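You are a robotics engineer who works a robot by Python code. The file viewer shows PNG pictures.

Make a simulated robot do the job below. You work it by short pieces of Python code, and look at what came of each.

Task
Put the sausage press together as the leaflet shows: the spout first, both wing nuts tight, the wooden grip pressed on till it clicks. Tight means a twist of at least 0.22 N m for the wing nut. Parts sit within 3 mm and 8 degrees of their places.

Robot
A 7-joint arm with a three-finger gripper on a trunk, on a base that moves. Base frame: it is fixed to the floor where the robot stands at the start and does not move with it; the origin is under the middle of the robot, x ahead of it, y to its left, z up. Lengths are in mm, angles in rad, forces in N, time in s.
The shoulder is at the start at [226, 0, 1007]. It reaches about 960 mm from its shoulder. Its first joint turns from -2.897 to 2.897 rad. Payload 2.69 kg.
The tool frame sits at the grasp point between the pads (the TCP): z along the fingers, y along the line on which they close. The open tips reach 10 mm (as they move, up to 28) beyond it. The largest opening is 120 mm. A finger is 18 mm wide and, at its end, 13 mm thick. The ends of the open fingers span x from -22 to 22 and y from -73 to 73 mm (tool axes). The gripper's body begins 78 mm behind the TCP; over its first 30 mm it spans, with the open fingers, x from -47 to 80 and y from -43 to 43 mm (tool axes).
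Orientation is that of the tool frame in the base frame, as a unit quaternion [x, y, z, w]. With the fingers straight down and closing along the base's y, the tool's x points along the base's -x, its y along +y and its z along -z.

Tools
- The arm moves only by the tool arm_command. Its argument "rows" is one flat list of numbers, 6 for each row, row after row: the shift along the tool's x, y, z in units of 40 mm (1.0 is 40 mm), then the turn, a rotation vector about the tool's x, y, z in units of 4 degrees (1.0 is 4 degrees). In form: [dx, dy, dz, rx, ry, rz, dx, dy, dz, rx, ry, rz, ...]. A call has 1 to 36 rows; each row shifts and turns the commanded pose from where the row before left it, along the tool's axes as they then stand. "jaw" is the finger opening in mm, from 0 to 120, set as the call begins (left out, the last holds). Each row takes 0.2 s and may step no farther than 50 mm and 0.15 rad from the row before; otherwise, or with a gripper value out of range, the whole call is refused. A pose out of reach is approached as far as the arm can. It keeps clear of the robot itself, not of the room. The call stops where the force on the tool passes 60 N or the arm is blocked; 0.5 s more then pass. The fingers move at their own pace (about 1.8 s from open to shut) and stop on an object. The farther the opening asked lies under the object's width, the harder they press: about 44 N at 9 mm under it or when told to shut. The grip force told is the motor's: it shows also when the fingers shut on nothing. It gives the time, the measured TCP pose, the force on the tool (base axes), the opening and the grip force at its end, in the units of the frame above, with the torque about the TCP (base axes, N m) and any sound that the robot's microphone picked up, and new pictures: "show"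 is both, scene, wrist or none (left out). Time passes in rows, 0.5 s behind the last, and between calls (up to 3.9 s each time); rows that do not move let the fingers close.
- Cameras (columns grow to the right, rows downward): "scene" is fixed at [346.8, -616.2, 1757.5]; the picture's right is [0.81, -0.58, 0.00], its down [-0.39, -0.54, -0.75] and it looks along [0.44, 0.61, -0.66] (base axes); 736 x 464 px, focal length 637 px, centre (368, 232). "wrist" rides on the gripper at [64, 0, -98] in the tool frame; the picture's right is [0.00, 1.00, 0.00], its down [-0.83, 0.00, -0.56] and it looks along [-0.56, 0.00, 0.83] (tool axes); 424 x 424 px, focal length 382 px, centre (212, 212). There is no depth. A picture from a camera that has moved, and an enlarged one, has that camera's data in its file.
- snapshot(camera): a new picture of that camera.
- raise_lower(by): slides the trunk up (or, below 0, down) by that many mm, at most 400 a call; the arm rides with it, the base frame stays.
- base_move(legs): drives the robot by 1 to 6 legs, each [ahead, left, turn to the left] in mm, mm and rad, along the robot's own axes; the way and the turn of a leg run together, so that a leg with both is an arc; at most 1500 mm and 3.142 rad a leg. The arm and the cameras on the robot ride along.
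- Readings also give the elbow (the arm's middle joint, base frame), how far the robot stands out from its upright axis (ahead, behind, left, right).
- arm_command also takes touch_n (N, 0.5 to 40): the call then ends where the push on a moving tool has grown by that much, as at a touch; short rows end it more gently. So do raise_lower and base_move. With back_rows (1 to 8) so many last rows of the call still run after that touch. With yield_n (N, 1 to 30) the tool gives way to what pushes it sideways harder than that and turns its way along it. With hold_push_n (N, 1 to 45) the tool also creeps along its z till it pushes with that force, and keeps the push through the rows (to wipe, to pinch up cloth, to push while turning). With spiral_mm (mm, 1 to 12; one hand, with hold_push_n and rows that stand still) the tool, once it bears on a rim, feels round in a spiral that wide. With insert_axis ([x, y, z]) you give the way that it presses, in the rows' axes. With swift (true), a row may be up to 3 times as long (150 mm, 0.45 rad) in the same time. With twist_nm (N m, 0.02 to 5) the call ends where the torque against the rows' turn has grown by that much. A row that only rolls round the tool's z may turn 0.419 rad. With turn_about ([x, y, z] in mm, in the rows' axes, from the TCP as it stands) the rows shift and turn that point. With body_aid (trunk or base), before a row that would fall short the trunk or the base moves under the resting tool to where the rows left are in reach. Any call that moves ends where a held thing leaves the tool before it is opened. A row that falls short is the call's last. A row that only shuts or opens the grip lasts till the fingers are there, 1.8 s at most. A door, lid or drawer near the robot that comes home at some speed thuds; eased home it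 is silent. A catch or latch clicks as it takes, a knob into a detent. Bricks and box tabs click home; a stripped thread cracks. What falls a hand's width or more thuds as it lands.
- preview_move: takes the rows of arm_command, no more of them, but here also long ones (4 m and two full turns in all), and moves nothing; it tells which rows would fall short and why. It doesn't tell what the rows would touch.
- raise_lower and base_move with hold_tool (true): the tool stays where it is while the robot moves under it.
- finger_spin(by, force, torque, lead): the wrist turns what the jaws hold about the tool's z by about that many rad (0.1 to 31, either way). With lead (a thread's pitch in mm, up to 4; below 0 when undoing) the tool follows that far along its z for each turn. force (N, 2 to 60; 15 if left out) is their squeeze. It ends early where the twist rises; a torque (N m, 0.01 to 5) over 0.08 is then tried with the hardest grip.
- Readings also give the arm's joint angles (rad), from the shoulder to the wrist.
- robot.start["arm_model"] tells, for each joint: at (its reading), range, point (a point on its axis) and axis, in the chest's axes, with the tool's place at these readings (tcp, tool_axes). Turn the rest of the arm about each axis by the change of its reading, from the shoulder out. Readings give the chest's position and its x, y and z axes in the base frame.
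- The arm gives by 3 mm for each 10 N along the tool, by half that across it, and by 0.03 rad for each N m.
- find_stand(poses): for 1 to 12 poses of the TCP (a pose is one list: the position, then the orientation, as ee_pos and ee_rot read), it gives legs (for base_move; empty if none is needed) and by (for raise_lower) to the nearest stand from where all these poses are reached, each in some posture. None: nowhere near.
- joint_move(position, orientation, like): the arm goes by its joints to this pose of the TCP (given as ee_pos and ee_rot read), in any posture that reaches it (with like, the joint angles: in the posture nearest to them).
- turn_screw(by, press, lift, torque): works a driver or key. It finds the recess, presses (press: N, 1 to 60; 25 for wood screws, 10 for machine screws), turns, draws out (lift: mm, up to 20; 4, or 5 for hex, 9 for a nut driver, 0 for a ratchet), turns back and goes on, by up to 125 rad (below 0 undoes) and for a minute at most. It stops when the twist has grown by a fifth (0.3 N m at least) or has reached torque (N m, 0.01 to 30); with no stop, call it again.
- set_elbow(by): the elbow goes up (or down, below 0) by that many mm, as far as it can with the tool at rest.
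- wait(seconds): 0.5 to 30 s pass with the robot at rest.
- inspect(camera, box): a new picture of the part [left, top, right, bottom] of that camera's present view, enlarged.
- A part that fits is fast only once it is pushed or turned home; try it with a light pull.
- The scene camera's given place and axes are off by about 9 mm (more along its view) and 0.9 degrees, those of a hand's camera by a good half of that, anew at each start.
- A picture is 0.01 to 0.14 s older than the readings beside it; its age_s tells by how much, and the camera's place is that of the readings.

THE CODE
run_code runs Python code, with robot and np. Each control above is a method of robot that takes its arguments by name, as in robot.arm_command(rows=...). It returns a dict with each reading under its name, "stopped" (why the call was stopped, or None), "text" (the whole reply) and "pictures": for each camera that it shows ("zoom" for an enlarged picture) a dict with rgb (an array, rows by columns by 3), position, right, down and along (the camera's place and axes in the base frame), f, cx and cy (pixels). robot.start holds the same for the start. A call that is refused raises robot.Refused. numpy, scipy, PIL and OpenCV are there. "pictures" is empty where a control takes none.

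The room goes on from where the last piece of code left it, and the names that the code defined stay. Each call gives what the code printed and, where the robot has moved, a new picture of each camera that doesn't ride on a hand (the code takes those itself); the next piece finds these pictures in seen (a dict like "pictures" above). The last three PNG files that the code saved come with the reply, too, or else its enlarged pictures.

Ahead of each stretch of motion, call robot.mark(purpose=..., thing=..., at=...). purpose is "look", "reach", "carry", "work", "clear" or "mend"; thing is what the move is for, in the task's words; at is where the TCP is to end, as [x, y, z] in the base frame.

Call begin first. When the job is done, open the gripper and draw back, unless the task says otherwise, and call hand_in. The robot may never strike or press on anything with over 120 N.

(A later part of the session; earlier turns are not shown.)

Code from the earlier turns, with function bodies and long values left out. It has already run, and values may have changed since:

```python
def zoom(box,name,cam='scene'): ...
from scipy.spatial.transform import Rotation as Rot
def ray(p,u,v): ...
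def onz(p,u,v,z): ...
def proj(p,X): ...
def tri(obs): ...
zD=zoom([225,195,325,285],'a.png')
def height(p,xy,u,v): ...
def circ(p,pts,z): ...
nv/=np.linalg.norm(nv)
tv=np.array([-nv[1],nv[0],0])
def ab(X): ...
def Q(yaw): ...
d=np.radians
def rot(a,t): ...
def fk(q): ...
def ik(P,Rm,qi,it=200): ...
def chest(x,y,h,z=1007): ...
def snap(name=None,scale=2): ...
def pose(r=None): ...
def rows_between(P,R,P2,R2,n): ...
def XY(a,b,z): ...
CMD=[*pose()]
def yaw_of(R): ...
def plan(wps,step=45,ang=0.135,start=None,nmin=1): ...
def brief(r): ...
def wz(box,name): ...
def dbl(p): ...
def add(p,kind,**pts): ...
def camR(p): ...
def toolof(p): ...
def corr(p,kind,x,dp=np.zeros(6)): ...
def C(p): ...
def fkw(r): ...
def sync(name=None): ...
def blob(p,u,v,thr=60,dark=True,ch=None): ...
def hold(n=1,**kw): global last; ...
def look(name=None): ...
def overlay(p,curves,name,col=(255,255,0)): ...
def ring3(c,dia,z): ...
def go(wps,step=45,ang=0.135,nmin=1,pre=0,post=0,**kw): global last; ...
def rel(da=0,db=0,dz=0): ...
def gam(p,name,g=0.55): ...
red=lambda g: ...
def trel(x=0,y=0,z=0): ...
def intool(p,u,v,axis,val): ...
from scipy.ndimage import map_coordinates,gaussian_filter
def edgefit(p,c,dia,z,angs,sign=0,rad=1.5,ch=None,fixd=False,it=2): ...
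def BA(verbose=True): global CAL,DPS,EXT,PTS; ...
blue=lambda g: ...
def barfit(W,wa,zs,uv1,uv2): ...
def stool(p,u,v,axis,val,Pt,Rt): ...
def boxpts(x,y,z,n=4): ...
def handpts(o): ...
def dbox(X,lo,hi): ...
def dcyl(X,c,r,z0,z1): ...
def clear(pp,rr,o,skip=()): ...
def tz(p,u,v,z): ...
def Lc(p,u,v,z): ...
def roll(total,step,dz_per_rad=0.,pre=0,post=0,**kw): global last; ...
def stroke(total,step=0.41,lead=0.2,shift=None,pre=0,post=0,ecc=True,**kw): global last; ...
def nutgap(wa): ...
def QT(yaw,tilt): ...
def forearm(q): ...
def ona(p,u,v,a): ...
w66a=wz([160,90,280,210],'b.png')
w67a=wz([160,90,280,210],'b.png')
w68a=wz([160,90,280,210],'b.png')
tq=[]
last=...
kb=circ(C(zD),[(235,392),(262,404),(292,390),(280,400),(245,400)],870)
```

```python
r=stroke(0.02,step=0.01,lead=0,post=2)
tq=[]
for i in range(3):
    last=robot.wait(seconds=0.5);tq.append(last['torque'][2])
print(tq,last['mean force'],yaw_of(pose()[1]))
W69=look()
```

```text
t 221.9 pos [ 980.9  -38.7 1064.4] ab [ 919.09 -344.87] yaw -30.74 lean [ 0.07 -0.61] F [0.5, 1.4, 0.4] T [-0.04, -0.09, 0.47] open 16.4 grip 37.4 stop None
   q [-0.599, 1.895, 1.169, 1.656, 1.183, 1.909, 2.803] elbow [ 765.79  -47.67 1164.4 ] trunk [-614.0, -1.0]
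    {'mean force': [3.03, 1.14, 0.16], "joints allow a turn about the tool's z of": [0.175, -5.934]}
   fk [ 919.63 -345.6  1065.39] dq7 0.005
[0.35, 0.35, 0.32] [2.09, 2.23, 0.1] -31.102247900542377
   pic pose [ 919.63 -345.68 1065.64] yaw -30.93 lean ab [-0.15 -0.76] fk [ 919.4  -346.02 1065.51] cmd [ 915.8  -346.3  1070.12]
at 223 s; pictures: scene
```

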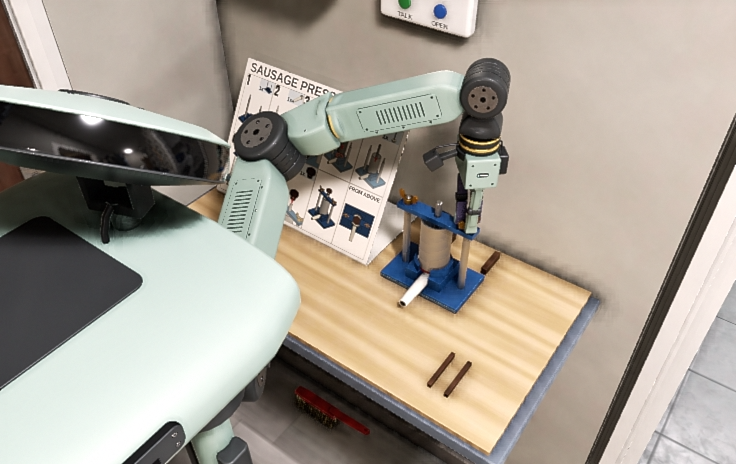

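```python
CMD[:]=[(pose()[0]+fkw(last)[0]+toolof(W69)[0])/3,Rot.from_matrix(toolof(W69)[1])*Rot.from_euler('z',0.008)]
wps=[(XY(918,-345.5,1098),Q(d(-30))),(XY(880,-320,1108),Q(d(-8))),(XY(810,-200,1080),Q(d(40))),(XY(760,-50,1010),Q(d(88))),(XY(741.8,15.4,955),Q(d(108)))]
rows,pp,rr=plan(wps,step=40,ang=0.145);print(len(rows)//6,clear(pp[1:],rr[1:],56),robot.preview_move(rows=rows)['text'])
robot.mark(purpose='clear',thing='second wing nut',at=[float(x) for x in XY(918,-345.5,1098)])
r=hold(1,jaw=54)
robot.mark(purpose='reach',thing='wooden grip',at=[float(x) for x in XY(741.8,15.4,912)])
r=go(wps,step=40,ang=0.145)
W70=look('a.png')
z70=zoom([385,175,495,255],'c.png')
```

```text
18 {'bar': 38, 'rod': 15, 'pL': 47, 'pR': 29, 'cyl': 48, 'plate': 148, 'wall': 87, 'leaf': 101} every row is in reach
t 224.8 pos [ 980.5  -40.1 1065.7] ab [ 918.27 -346.07] yaw -31.80 lean [-0.05 -0.58] F [-0.6, -0.7, 0.1] T [0.03, 0.01, -0.06] open 54.1 grip 0.0 stop None
   q [-0.597, 1.895, 1.168, 1.656, 1.183, 1.913, 2.817] elbow [ 765.82  -47.26 1166.6 ] trunk [-614.0, -1.0]
    {'mean force': [0.49, 0.5, -0.23], "joints allow a turn about the tool's z of": [0.175, -5.934]}
t 228.8 pos [701.1 251.7 956.7] ab [744.68  18.73] yaw 107.82 lean [-0.09  0.07] F [-0.6, -0.3, -0.2] T [0.0, 0.02, -0.01] open 54.1 grip 0.0 stop None
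   q [-1.855, 1.845, 1.239, 2.201, 1.155, 1.665, 1.166] elbow [ 406.66  132.99 1142.7 ] trunk [-614.0, -1.0]
    {"joints allow a turn about the tool's z of": [1.92, -0.524]}
   cmd [741.8  15.4 955. ] fk [745.49  17.93 957.14]
   pic pose [745.42  18.81 959.58] yaw 108.24 lean ab [0.12 0.16] fk [745.49  17.93 957.14] cmd [741.8  15.4 955. ]
at 229 s; pictures: scene, a.png, c.png
```

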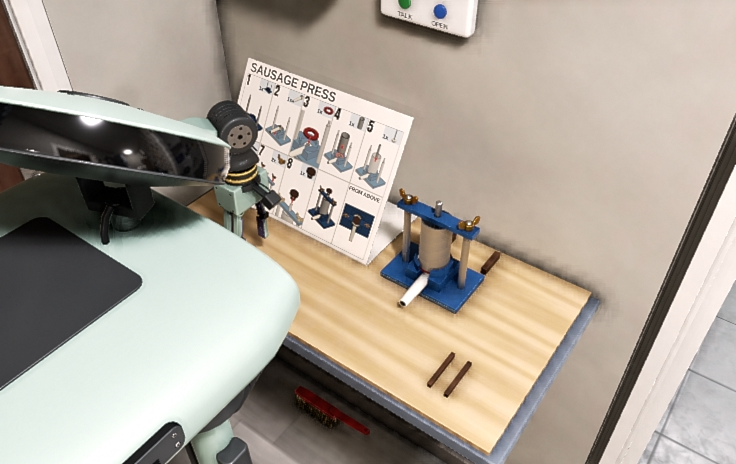

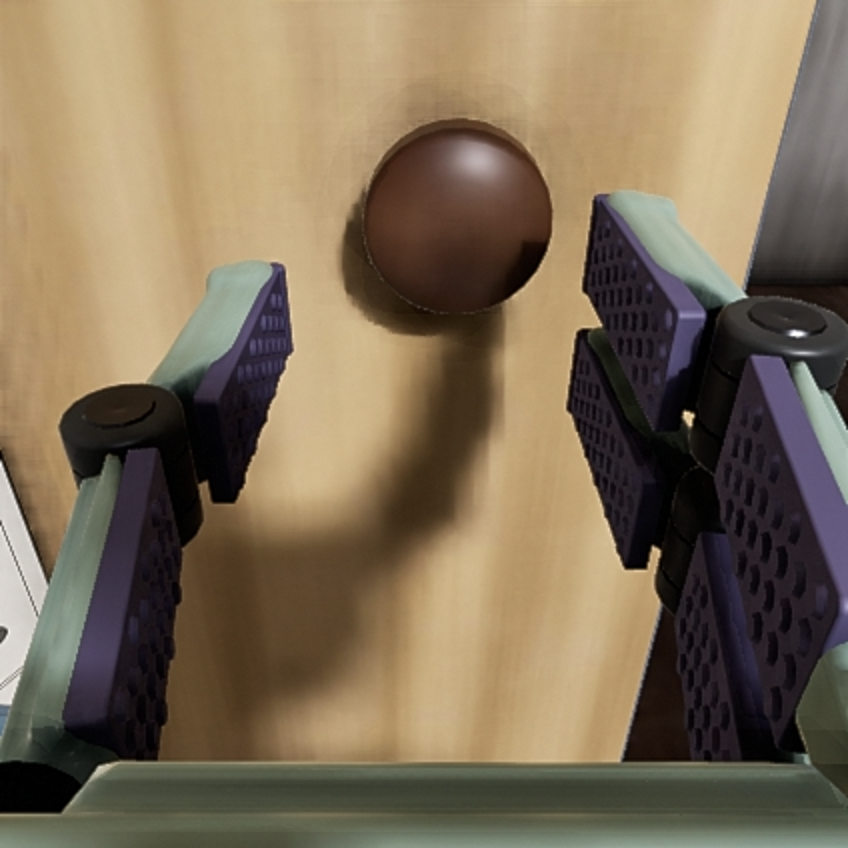

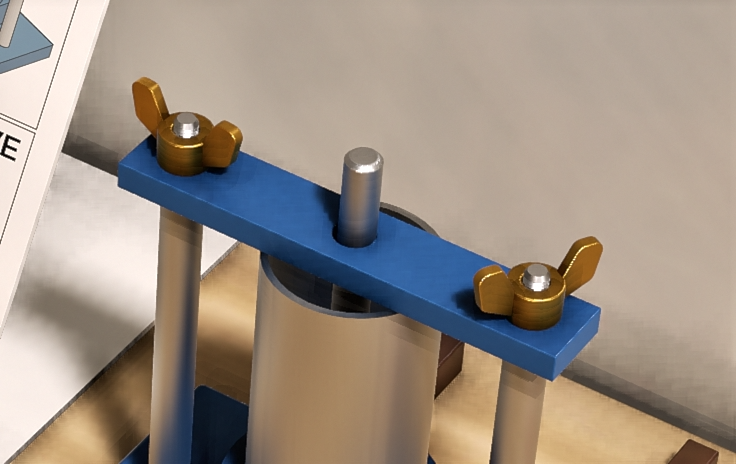

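```python
w70a=wz([170,48,290,168],'a.png')
Pt,Rt=toolof(W70)
for z in (893,896,899):
    h=onz(C(W70),458,220,z)
    print(edgefit(w70a,h,41.5,z,np.arange(0,181,5),rad=1.8,sign=1))
print('rod scene',ab(onz(C(z70),363,157,1059)),ab(onz(C(z70),363,157,1058)),ab(onz(C(z70),363,157,1060)),'studs',ab(onz(C(z70),186,118,1046.8)),ab(onz(C(z70),537,270,1046.8)))
print('rod at bar',ab(onz(C(z70),356,232,1030.4)))
K=XY(741.8,15.4,0)
overlay(zD,[ring3(K,41.5,z) for z in (886,896)]+[ring3(K,24,870),ring3(K,20,902)],'b.png')
```

```text
(array([739.76,  16.91, 893.  ]), np.float64(43.03298482898447), 0.030445108327086245)
(array([739.89,  15.85, 896.  ]), np.float64(42.250239393948526), 0.030029230805354246)
(array([740.  ,  14.78, 899.  ]), np.float64(41.49475354721047), 0.03672738746905324)
rod scene [ 923.   -283.28 1059.  ] [ 924.13 -282.69 1058.  ] [ 921.87 -283.87 1060.  ] studs [ 921.68 -221.21 1046.8 ] [ 920.26 -345.64 1046.8 ]
rod at bar [ 922.16 -283.62 1030.4 ]
at 229 s; pictures: a.png, b.png
```

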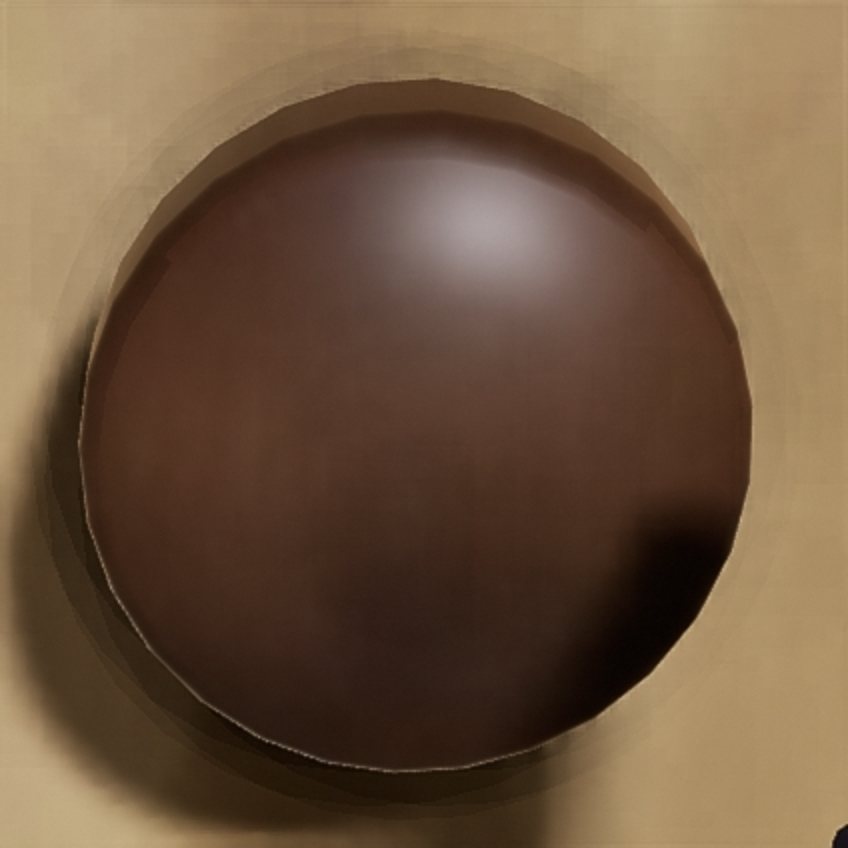

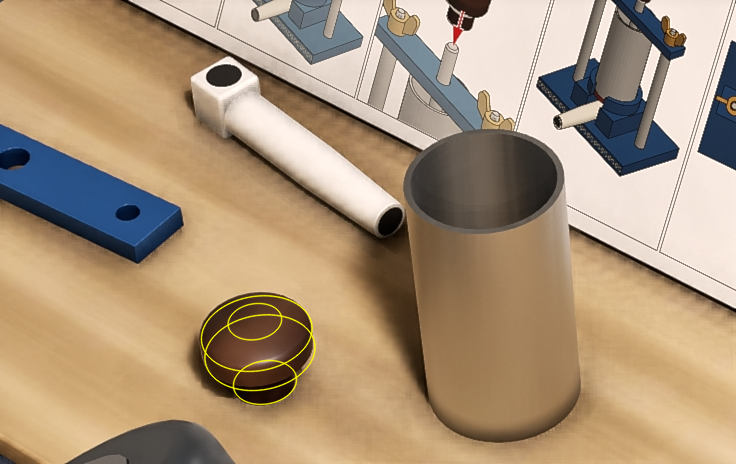

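```python
CMD[:]=[XY(744.8,18.2,957.3),Q(d(108.1))]
r=go([(XY(740.2,15.3,938),None),(XY(740.2,15.3,910),None)],step=16)
W71=look('a.png')
w71a=wz([140,85,290,235],'b.png')
Pt,Rt=toolof(W71)
for z in (895,897,899):
    e=edgefit(w71a,Pt,42,z,np.arange(0,181,5),rad=3,sign=1);print(e,Rt.T@(XY(*e[0])-Pt))
```

```text
t 230.1 pos [697.4 245.8 909.1] ab [739.31  14.29] yaw 107.73 lean [-0.05  0.32] F [0.0, 0.0, 0.9] T [-0.04, 0.0, 0.0] open 54.1 grip 0.0 stop None
   q [-1.869, 1.803, 1.342, 2.279, 1.253, 1.59, 1.14] elbow [ 399.54  136.93 1126.  ] trunk [-614.0, -1.0]
    {"joints allow a turn about the tool's z of": [1.92, -1.047]}
   cmd [740.2  15.3 910. ] fk [740.16  13.82 909.25]
   pic pose [739.9   15.54 909.51] yaw 107.97 lean ab [0.   0.37] fk [740.16  13.82 909.25] cmd [740.2  15.3 910. ]
(array([740.13,  17.98, 895.  ]), np.float64(41.88958828125855), 0.07272609950188169) [-2.35 -0.22 14.53]
(array([740.15,  16.86, 897.  ]), np.float64(41.18624986156458), 0.0735713530852351) [-1.24 -0.24 12.52]
(array([740.17,  15.77, 899.  ]), np.float64(40.44322414190235), 0.07196742317982796) [-0.17 -0.27 10.51]
at 230 s; pictures: scene, a.png, b.png
```

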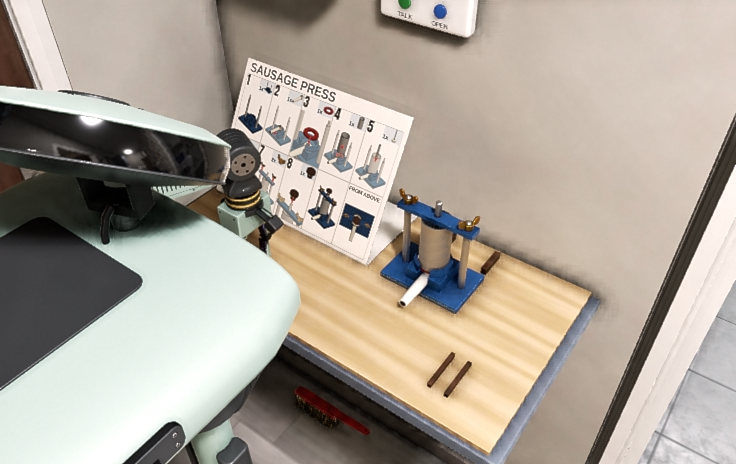

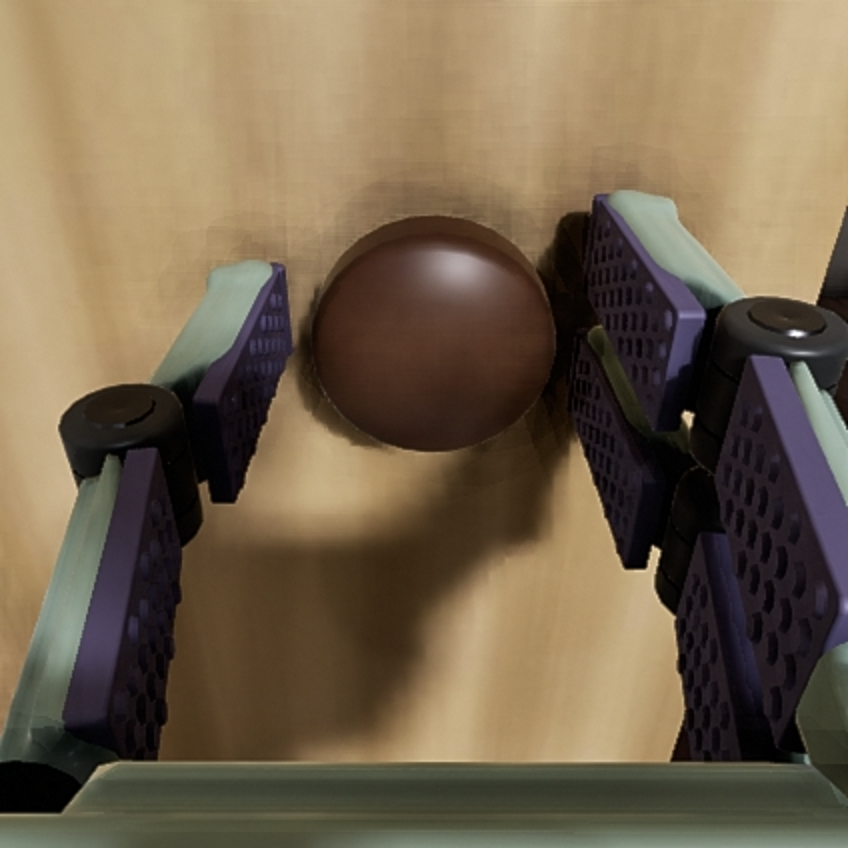

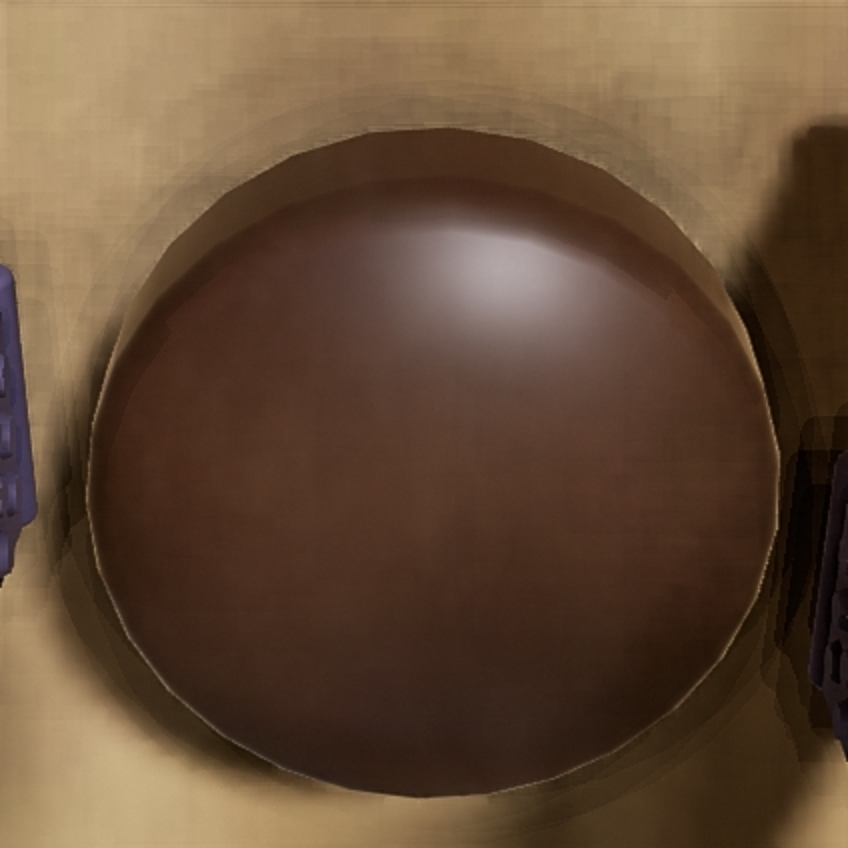

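```python
import inspect as _i
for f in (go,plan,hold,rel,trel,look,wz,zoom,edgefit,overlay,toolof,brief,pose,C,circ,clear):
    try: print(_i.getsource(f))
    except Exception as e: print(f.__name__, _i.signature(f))
print(CMD[0], ab(CMD[0]))
p=look('k0')
```

```text
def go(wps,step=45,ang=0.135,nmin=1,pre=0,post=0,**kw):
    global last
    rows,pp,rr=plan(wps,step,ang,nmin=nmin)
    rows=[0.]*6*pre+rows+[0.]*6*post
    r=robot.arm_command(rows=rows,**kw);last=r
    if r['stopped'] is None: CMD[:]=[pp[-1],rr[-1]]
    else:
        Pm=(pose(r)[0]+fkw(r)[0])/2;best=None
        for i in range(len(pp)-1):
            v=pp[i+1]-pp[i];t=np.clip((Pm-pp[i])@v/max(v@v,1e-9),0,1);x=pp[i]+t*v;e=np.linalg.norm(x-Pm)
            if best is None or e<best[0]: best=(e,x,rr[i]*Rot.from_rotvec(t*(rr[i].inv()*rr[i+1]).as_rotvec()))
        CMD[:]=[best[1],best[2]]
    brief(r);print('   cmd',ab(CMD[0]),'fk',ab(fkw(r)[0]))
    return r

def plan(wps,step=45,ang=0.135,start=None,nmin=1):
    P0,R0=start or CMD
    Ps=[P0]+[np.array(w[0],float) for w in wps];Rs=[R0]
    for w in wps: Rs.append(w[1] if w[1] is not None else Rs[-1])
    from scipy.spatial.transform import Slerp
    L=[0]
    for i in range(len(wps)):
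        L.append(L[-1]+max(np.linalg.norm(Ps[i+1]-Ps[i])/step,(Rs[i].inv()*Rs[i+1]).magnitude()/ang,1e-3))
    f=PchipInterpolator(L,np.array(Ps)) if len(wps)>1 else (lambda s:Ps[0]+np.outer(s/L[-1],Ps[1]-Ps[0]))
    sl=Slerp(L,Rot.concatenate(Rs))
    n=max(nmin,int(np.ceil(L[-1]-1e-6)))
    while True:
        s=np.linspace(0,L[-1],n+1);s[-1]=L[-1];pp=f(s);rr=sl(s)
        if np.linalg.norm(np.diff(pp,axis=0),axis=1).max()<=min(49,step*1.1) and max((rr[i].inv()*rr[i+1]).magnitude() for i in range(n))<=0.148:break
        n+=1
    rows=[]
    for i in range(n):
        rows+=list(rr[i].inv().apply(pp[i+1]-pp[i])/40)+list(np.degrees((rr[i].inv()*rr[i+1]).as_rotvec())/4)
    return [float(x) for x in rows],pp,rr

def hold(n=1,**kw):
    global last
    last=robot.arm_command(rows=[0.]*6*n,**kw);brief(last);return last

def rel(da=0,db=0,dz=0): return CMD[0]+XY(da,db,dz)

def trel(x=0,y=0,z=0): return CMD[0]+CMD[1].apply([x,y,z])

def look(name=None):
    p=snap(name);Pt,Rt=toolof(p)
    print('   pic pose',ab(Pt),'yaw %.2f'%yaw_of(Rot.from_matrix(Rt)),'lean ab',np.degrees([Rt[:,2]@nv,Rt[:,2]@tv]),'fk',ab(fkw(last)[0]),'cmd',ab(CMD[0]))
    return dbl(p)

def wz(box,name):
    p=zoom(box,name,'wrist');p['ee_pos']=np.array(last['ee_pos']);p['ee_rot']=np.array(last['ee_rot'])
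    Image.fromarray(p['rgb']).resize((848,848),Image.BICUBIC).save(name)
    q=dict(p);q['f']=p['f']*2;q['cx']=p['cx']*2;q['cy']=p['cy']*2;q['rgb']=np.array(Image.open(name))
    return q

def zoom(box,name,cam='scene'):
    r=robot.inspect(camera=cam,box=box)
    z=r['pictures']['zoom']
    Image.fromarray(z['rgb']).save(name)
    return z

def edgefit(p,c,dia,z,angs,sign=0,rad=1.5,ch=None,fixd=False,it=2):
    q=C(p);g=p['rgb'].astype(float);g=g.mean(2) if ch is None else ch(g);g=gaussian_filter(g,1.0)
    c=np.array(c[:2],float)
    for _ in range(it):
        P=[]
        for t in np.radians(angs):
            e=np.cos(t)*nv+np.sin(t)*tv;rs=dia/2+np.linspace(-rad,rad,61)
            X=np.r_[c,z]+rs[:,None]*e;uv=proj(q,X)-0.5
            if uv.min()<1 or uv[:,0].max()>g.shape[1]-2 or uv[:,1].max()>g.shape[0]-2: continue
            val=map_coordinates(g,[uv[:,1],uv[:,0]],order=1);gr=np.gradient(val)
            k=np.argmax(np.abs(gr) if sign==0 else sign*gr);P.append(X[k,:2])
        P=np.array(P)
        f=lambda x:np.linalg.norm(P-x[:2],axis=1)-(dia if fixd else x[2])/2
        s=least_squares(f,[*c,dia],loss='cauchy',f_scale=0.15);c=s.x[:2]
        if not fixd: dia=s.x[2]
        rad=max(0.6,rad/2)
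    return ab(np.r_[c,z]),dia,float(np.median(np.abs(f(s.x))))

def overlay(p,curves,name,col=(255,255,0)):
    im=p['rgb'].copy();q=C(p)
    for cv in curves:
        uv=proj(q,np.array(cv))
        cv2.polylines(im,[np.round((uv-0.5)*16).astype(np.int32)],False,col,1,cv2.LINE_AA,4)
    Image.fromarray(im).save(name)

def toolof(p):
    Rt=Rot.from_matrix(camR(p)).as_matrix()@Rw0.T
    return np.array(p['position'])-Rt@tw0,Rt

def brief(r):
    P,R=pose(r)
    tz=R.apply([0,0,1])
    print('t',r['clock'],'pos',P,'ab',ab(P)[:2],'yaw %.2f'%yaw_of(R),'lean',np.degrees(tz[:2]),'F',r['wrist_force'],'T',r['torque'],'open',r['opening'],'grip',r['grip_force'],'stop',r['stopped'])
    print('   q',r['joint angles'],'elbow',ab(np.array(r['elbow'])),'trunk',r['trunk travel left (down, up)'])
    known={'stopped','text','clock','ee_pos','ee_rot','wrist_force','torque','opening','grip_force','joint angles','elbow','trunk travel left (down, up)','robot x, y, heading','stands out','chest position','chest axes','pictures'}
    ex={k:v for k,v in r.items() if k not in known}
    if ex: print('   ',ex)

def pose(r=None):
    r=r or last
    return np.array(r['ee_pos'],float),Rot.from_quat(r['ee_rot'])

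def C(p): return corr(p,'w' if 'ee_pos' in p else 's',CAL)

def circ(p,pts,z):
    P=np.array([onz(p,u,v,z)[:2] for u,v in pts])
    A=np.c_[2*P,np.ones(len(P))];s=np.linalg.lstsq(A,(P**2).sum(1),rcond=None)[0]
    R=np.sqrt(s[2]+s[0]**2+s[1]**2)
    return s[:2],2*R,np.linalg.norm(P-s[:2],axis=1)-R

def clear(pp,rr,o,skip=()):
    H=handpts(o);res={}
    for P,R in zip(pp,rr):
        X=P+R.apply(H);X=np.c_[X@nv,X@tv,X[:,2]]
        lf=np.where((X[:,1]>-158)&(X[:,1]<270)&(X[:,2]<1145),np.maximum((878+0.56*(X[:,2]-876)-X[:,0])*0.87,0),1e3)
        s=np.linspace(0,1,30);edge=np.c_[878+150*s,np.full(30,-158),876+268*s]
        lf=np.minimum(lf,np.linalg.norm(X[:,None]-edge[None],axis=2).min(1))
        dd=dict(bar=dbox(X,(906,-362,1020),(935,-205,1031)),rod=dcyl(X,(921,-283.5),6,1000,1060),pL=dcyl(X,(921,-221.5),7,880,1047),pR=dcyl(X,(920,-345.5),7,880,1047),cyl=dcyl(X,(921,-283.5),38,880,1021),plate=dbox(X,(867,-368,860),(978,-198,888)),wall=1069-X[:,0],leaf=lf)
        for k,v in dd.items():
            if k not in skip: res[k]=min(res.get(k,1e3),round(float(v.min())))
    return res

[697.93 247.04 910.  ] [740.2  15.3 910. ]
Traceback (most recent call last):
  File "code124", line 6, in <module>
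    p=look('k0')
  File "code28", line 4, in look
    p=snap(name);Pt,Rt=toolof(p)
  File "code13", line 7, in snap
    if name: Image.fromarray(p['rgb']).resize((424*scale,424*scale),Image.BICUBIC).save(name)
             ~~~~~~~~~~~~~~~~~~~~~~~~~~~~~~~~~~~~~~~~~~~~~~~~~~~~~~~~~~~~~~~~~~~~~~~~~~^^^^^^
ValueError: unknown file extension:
at 230 s; pictures: none, as the robot has not moved
```

```python
p=look('k0.png')
z=zoom([385,175,495,255],'s0.png')
z=zoom([0,0,736,464],'s1.png')
```

```text
pic pose [739.9   15.54 909.51] yaw 107.97 lean ab [0.   0.37] fk [740.16  13.82 909.25] cmd [740.2  15.3 910. ]
at 230 s; pictures: k0.png, s0.png, s1.png
```

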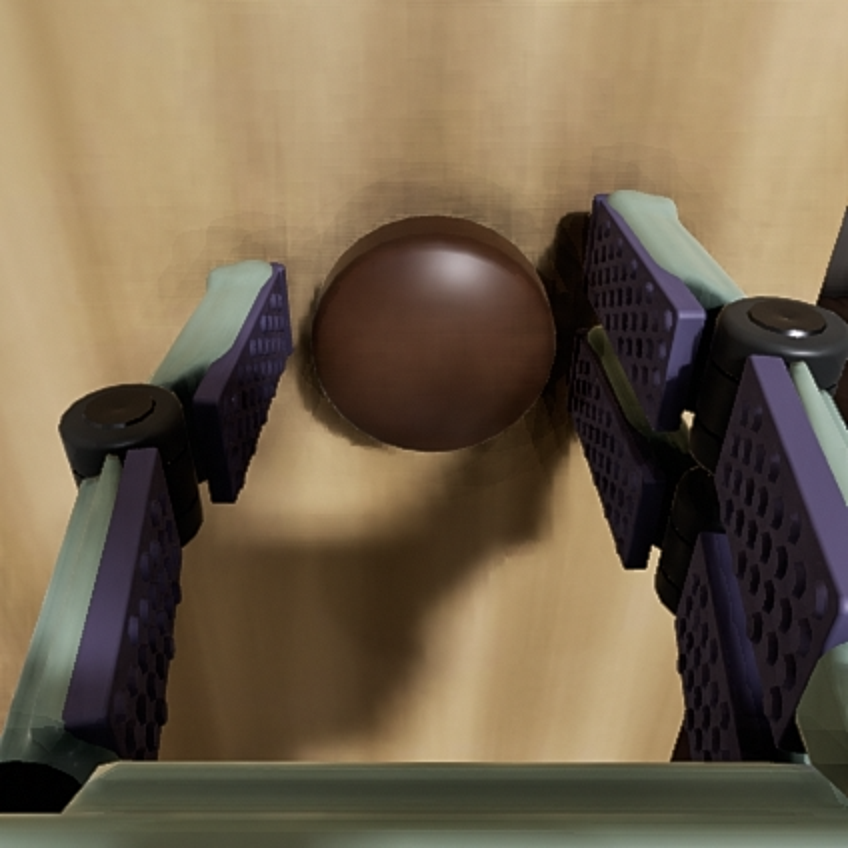

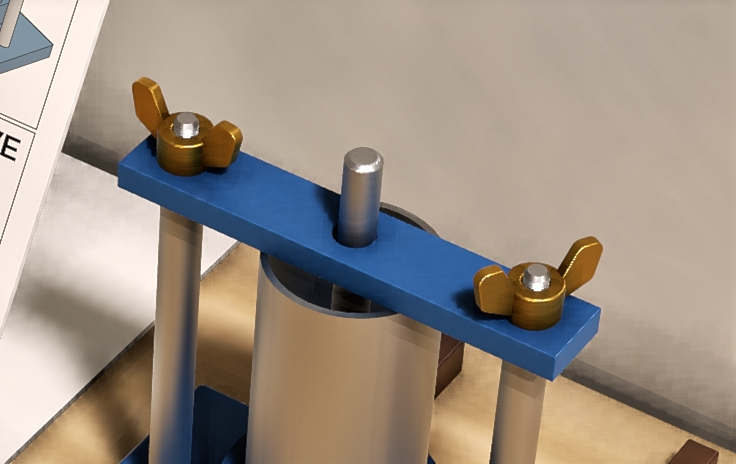

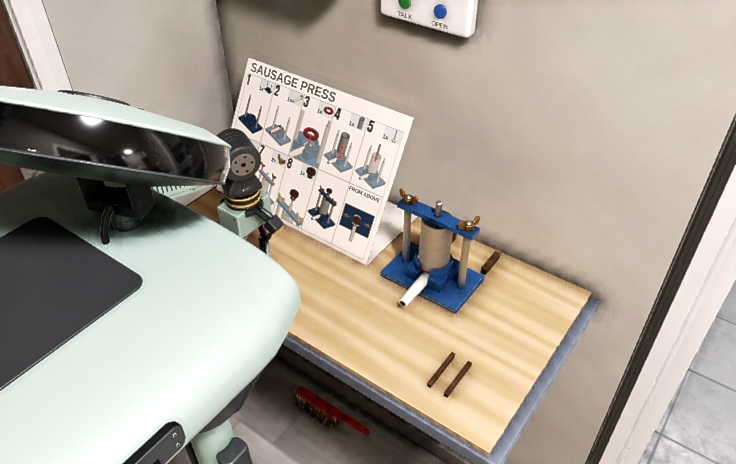

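```python
robot.mark(purpose='reach',thing='wooden grip',at=[float(x) for x in trel(-1,-0.3,0)])
r=go([(trel(-1,-0.3,0),None)],post=3,jaw=30)
p=look('k1.png')
wps=[(XY(745,10,950),None),(XY(795,-130,1060),None),(XY(875,-250,1112),None),(XY(922.3,-283.6,1108),None)]
rows,pp,rr=plan(wps)
print(len(pp),clear(pp,rr,42))
print(robot.preview_move(rows=rows)['text'])
```

```text
t 231.0 pos [697.1 247.2 909.3] ab [739.47  15.71] yaw 107.82 lean [-0.14  0.39] F [-0.3, 0.5, 0.3] T [-0.01, 0.01, -0.01] open 40.5 grip 37.4 stop None
   q [-1.869, 1.801, 1.344, 2.278, 1.255, 1.592, 1.143] elbow [ 399.54  136.93 1126.  ] trunk [-614.0, -1.0]
    {'mean force': [-0.25, -0.19, 0.61], "joints allow a turn about the tool's z of": [1.92, -1.047]}
   cmd [740.5  16.3 910. ] fk [739.81  14.45 908.47]
   pic pose [740.57  15.69 910.41] yaw 107.95 lean ab [0.01 0.45] fk [739.81  14.45 908.47] cmd [740.5  16.3 910. ]
11 {'bar': 47, 'rod': 23, 'pL': 37, 'pR': 48, 'cyl': 57, 'plate': 157, 'wall': 89, 'leaf': 87}
every row is in reach
at 231 s; pictures: scene, k1.png
```

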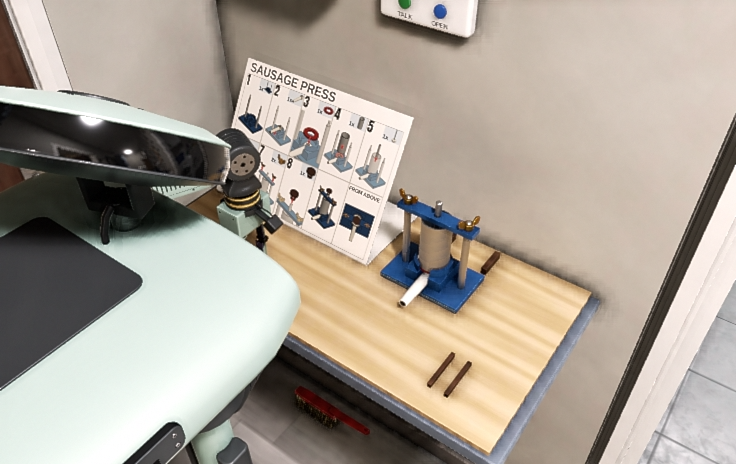

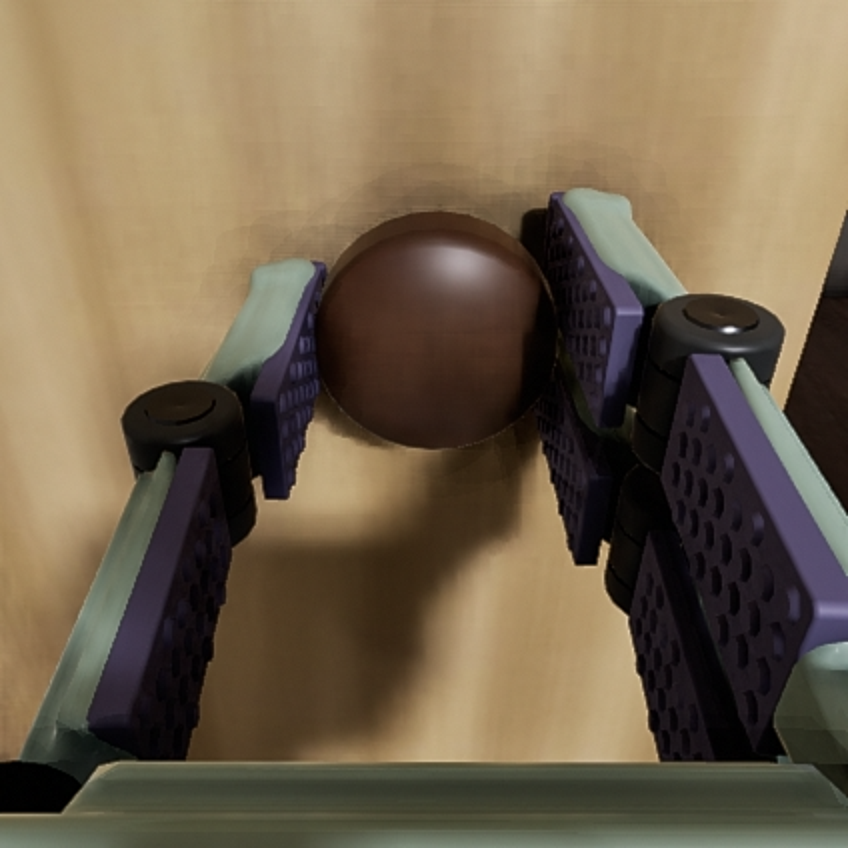

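```python
wps=[(XY(742,13,950),None),(XY(795,-130,1065),None),(XY(875,-250,1114),None),(XY(922.3,-283.6,1108),None)]
robot.mark(purpose='carry',thing='wooden grip',at=[float(x) for x in wps[-1][0]])
r=go(wps)
p=look('k2.png')
z=zoom([385,150,495,230],'s2.png')
```

```text
t 233.8 pos [ 962.1   19.1 1104.9] ab [ 919.4  -284.09] yaw 107.82 lean [-0.05  0.32] F [0.5, -0.8, 0.6] T [-0.02, -0.07, 0.03] open 40.5 grip 38.5 stop None
   q [-0.782, 2.093, 1.234, 1.614, 1.018, 1.843, 0.581] elbow [ 710.66  -14.36 1223.7 ] trunk [-614.0, -1.0]
    {"joints allow a turn about the tool's z of": [2.443, -3.491]}
   cmd [ 922.3 -283.6 1108. ] fk [ 919.94 -285.43 1104.24]
   pic pose [ 919.04 -284.28 1105.9 ] yaw 107.89 lean ab [0.23 0.36] fk [ 919.94 -285.43 1104.24] cmd [ 922.3 -283.6 1108. ]
at 234 s; pictures: scene, k2.png, s2.png
```

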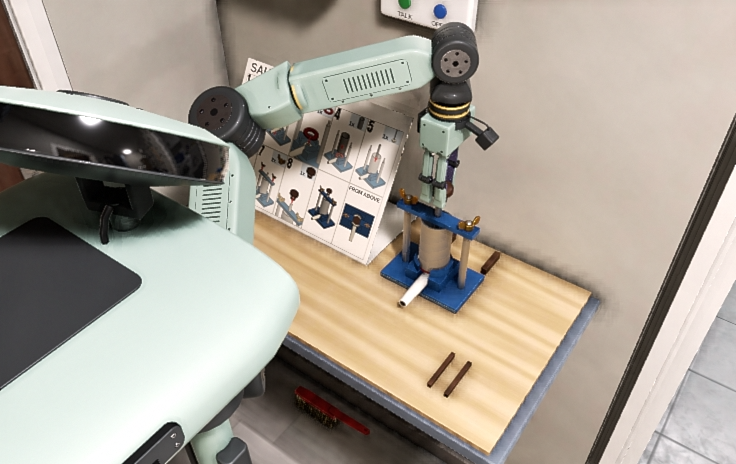

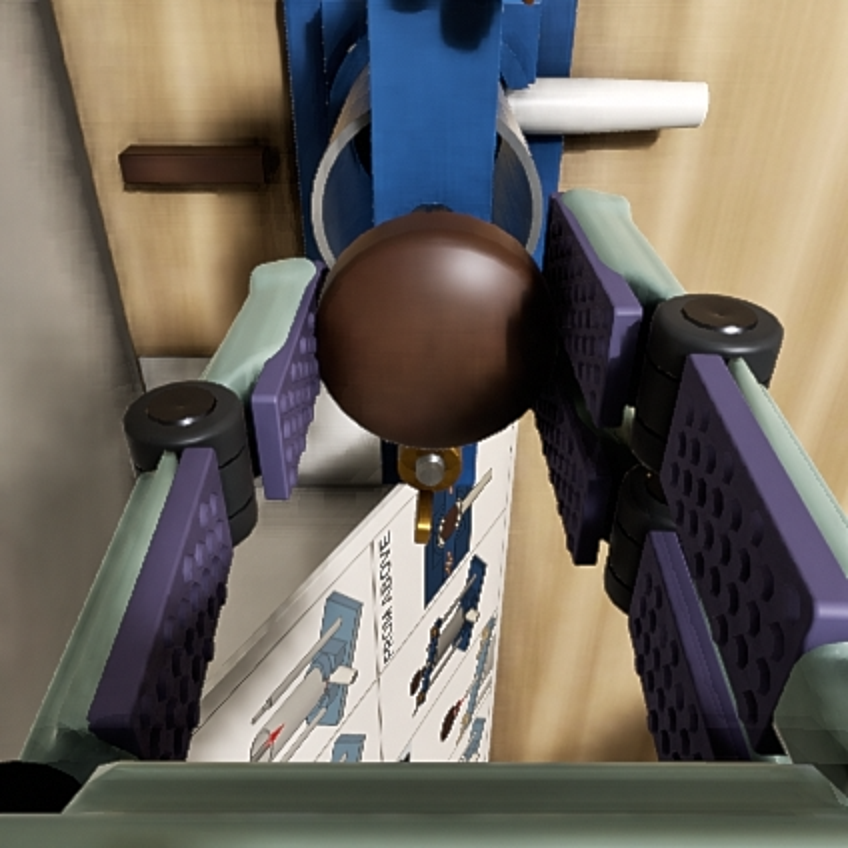

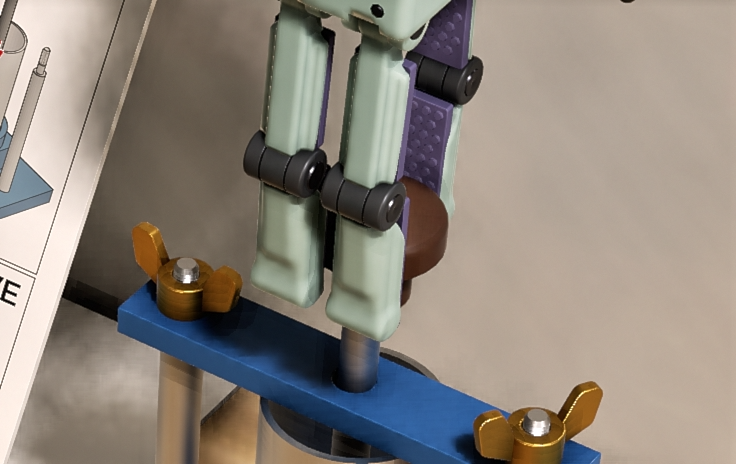

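```python
Pt,Rt=toolof(snap())
print(ab(Pt))
Pt,Rt=toolof(p)
zt=Pt[2]
print('tool',ab(Pt))
c0=Pt+Rt@np.array([0,0,21.])
for zz,angs in ((zt-13,np.arange(0,181,6)),(zt-21.5,np.arange(215,326,5))):
    print(zz,edgefit(p,c0,41.5,zz,angs,rad=2.0))
    print(zz,edgefit(p,c0,41.5,zz,angs,rad=2.0,fixd=True))
q=C(p)
# bar edges
g=gaussian_filter(p['rgb'].astype(float),(1,1,0))
w=wz([150,60,290,200],'k3.png')
z=zoom([415,180,465,215],'s3.png')
print('cyl',edgefit(p,XY(921,-283.5,0),76,1020.5,list(range(-60,5,4))+list(range(176,235,4)),rad=2.5))
```

```text
[ 919.04 -284.28 1105.9 ]
tool [ 919.04 -284.28 1105.9 ]
1092.9025175652744 (array([ 918.84, -283.67, 1092.9 ]), np.float64(41.92245199005885), 0.10917542653288592)
1092.9025175652744 (array([ 918.94, -283.4 , 1092.9 ]), 41.5, 0.10690436369036149)
1084.4025175652744 (array([ 918.95, -283.91, 1084.4 ]), np.float64(42.335969277435446), 0.09870931721103915)
1084.4025175652744 (array([ 918.97, -284.44, 1084.4 ]), 41.5, 0.10320712600458748)
cyl (array([ 921.92, -282.17, 1020.5 ]), np.float64(74.20292459247781), 0.6446335565262515)
at 234 s; pictures: k3.png, s3.png
```

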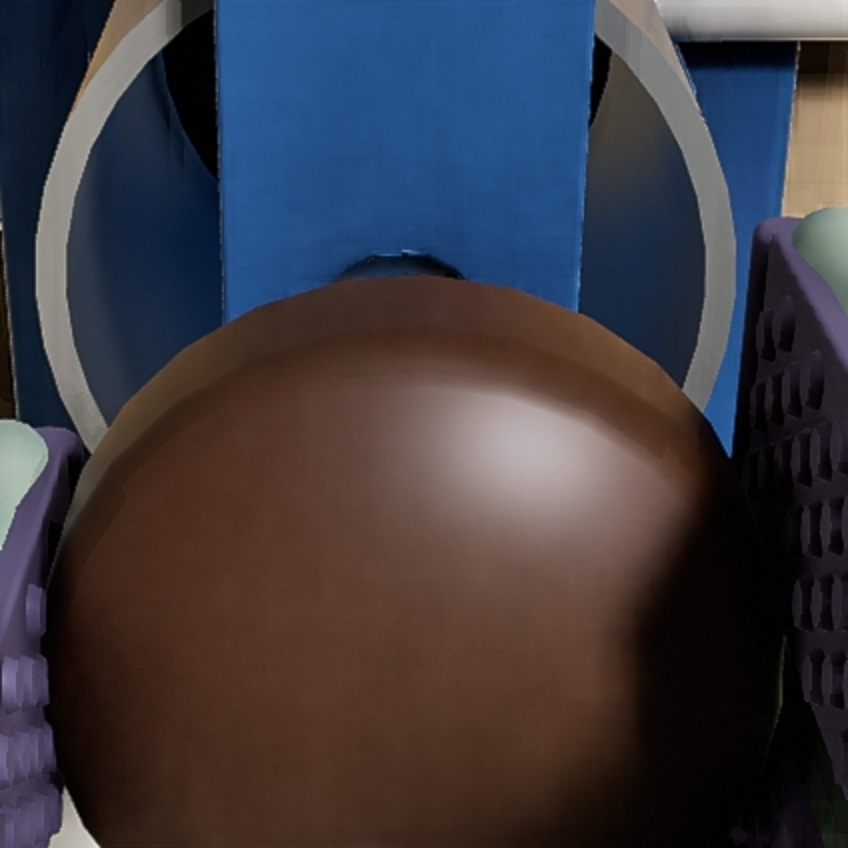

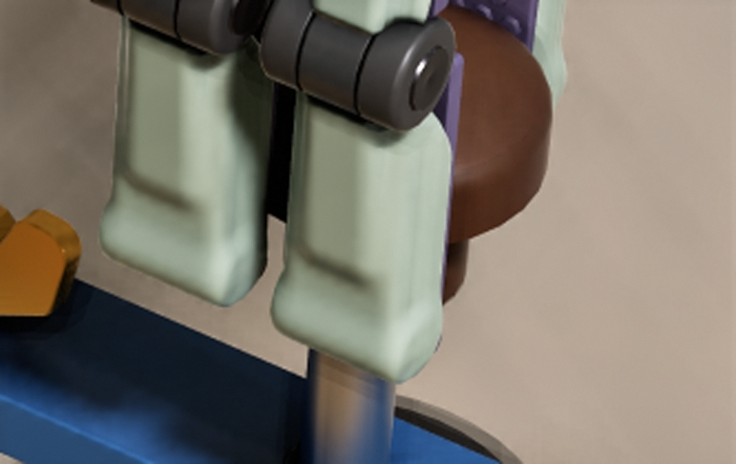

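```python
qw=C(w)
print('w pose',ab(toolof(w)[0]))
for uv in [(216,20),(222,300),(595,20),(579,300),(402,252),(338,277),(463,277)]:
    print(uv,ab(onz(qw,*uv,1030.4)))
for uv in [(36,265),(66,270),(736,270),(706,270)]:
    print(uv,ab(onz(qw,*uv,1020.5)))
print('knob',edgefit(w,c0,42,zt-21.5,np.arange(215,326,5),rad=1.5))
print('nutL stud',ab(onz(C(p),430,467,1046.8)))
qs=C(z)
# rod edges in scene zoom, and knob silhouettes
def tang(qs,u,v,c):
    # signed horizontal distance of the ray from vertical axis through c
    o=np.array(qs['position']);X=onz(qs,u,v,1060.);dv=X-o
    n=np.array([dv[1],-dv[0]]);n/=np.linalg.norm(n)
    return float(n@(o[:2]-np.array(c[:2]))),np.array([n@nv[:2],n@tv[:2]])
cr=XY(922.3,-283.6,0)
for nm,uv in dict(rodL=(308,400),rodR=(394,400),rodL2=(307,440),rodR2=(393,440),stemR=(467,262),capR=(551,135)).items():
    print(nm,tang(qs,*uv,cr))
overlay(z,[ring3(XY(918.9,-283.9,0),42,zt-13),ring3(XY(918.9,-283.9,0),42,zt-21.5),ring3(XY(918.9,-283.9,0),24,zt-39),ring3(cr,12,1058),ring3(cr,12,1045)],'s4.png')
```

```text
w pose [ 919.04 -284.28 1105.9 ]
(216, 20) [ 932.94 -306.02 1030.4 ]
(222, 300) [ 933.41 -284.92 1030.4 ]
(595, 20) [ 905.03 -305.9  1030.4 ]
(579, 300) [ 905.29 -284.82 1030.4 ]
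(402, 252) [ 919.23 -288.69 1030.4 ]
(338, 277) [ 924.24 -286.73 1030.4 ]
(463, 277) [ 914.45 -286.69 1030.4 ]
(36, 265) [ 949.4  -284.48 1020.5 ]
(66, 270) [ 946.96 -284.05 1020.5 ]
(736, 270) [ 891.65 -283.84 1020.5 ]
(706, 270) [ 894.13 -283.85 1020.5 ]
knob (array([ 918.95, -283.95, 1084.4 ]), np.float64(42.18585078987388), 0.03586104893946995)
nutL stud [ 919.97 -223.02 1046.8 ]
rodL (-5.1067686917081145, array([ 0.47, -0.88]))
rodR (6.2399883958011255, array([ 0.46, -0.89]))
rodL2 (-4.784087672001739, array([ 0.47, -0.88]))
rodR2 (6.607059427022301, array([ 0.46, -0.89]))
stemR (14.01963051912097, array([ 0.45, -0.89]))
capR (23.120007163832867, array([ 0.44, -0.9 ]))
at 234 s; pictures: s4.png
```

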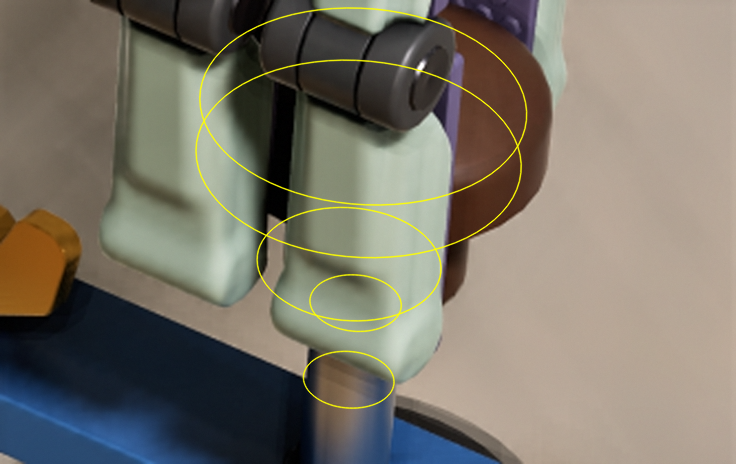

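```python
tgt=XY(921.2,-282.3,1102.5)
robot.mark(purpose='carry',thing='wooden grip',at=[float(x) for x in tgt])
r=go([(tgt,None)],nmin=2,post=1)
p=look('k4.png')
w=wz([150,60,290,200],'k5.png')
z=zoom([415,180,465,215],'s5.png')
```

```text
t 234.8 pos [ 962.6   19.5 1099.5] ab [ 920.   -283.86] yaw 107.66 lean [-0.14  0.39] F [0.0, 0.1, -0.2] T [0.02, 0.02, 0.0] open 40.5 grip 39.1 stop None
   q [-0.787, 2.086, 1.237, 1.628, 1.021, 1.836, 0.576] elbow [ 713.29  -15.34 1225.8 ] trunk [-614.0, -1.0]
    {"joints allow a turn about the tool's z of": [2.443, -3.491]}
   cmd [ 921.2 -282.3 1102.5] fk [ 919.14 -284.85 1098.82]
   pic pose [ 920.14 -284.4  1099.95] yaw 107.95 lean ab [0.12 0.49] fk [ 919.14 -284.85 1098.82] cmd [ 921.2 -282.3 1102.5]
at 235 s; pictures: scene, k4.png, k5.png, s5.png
```

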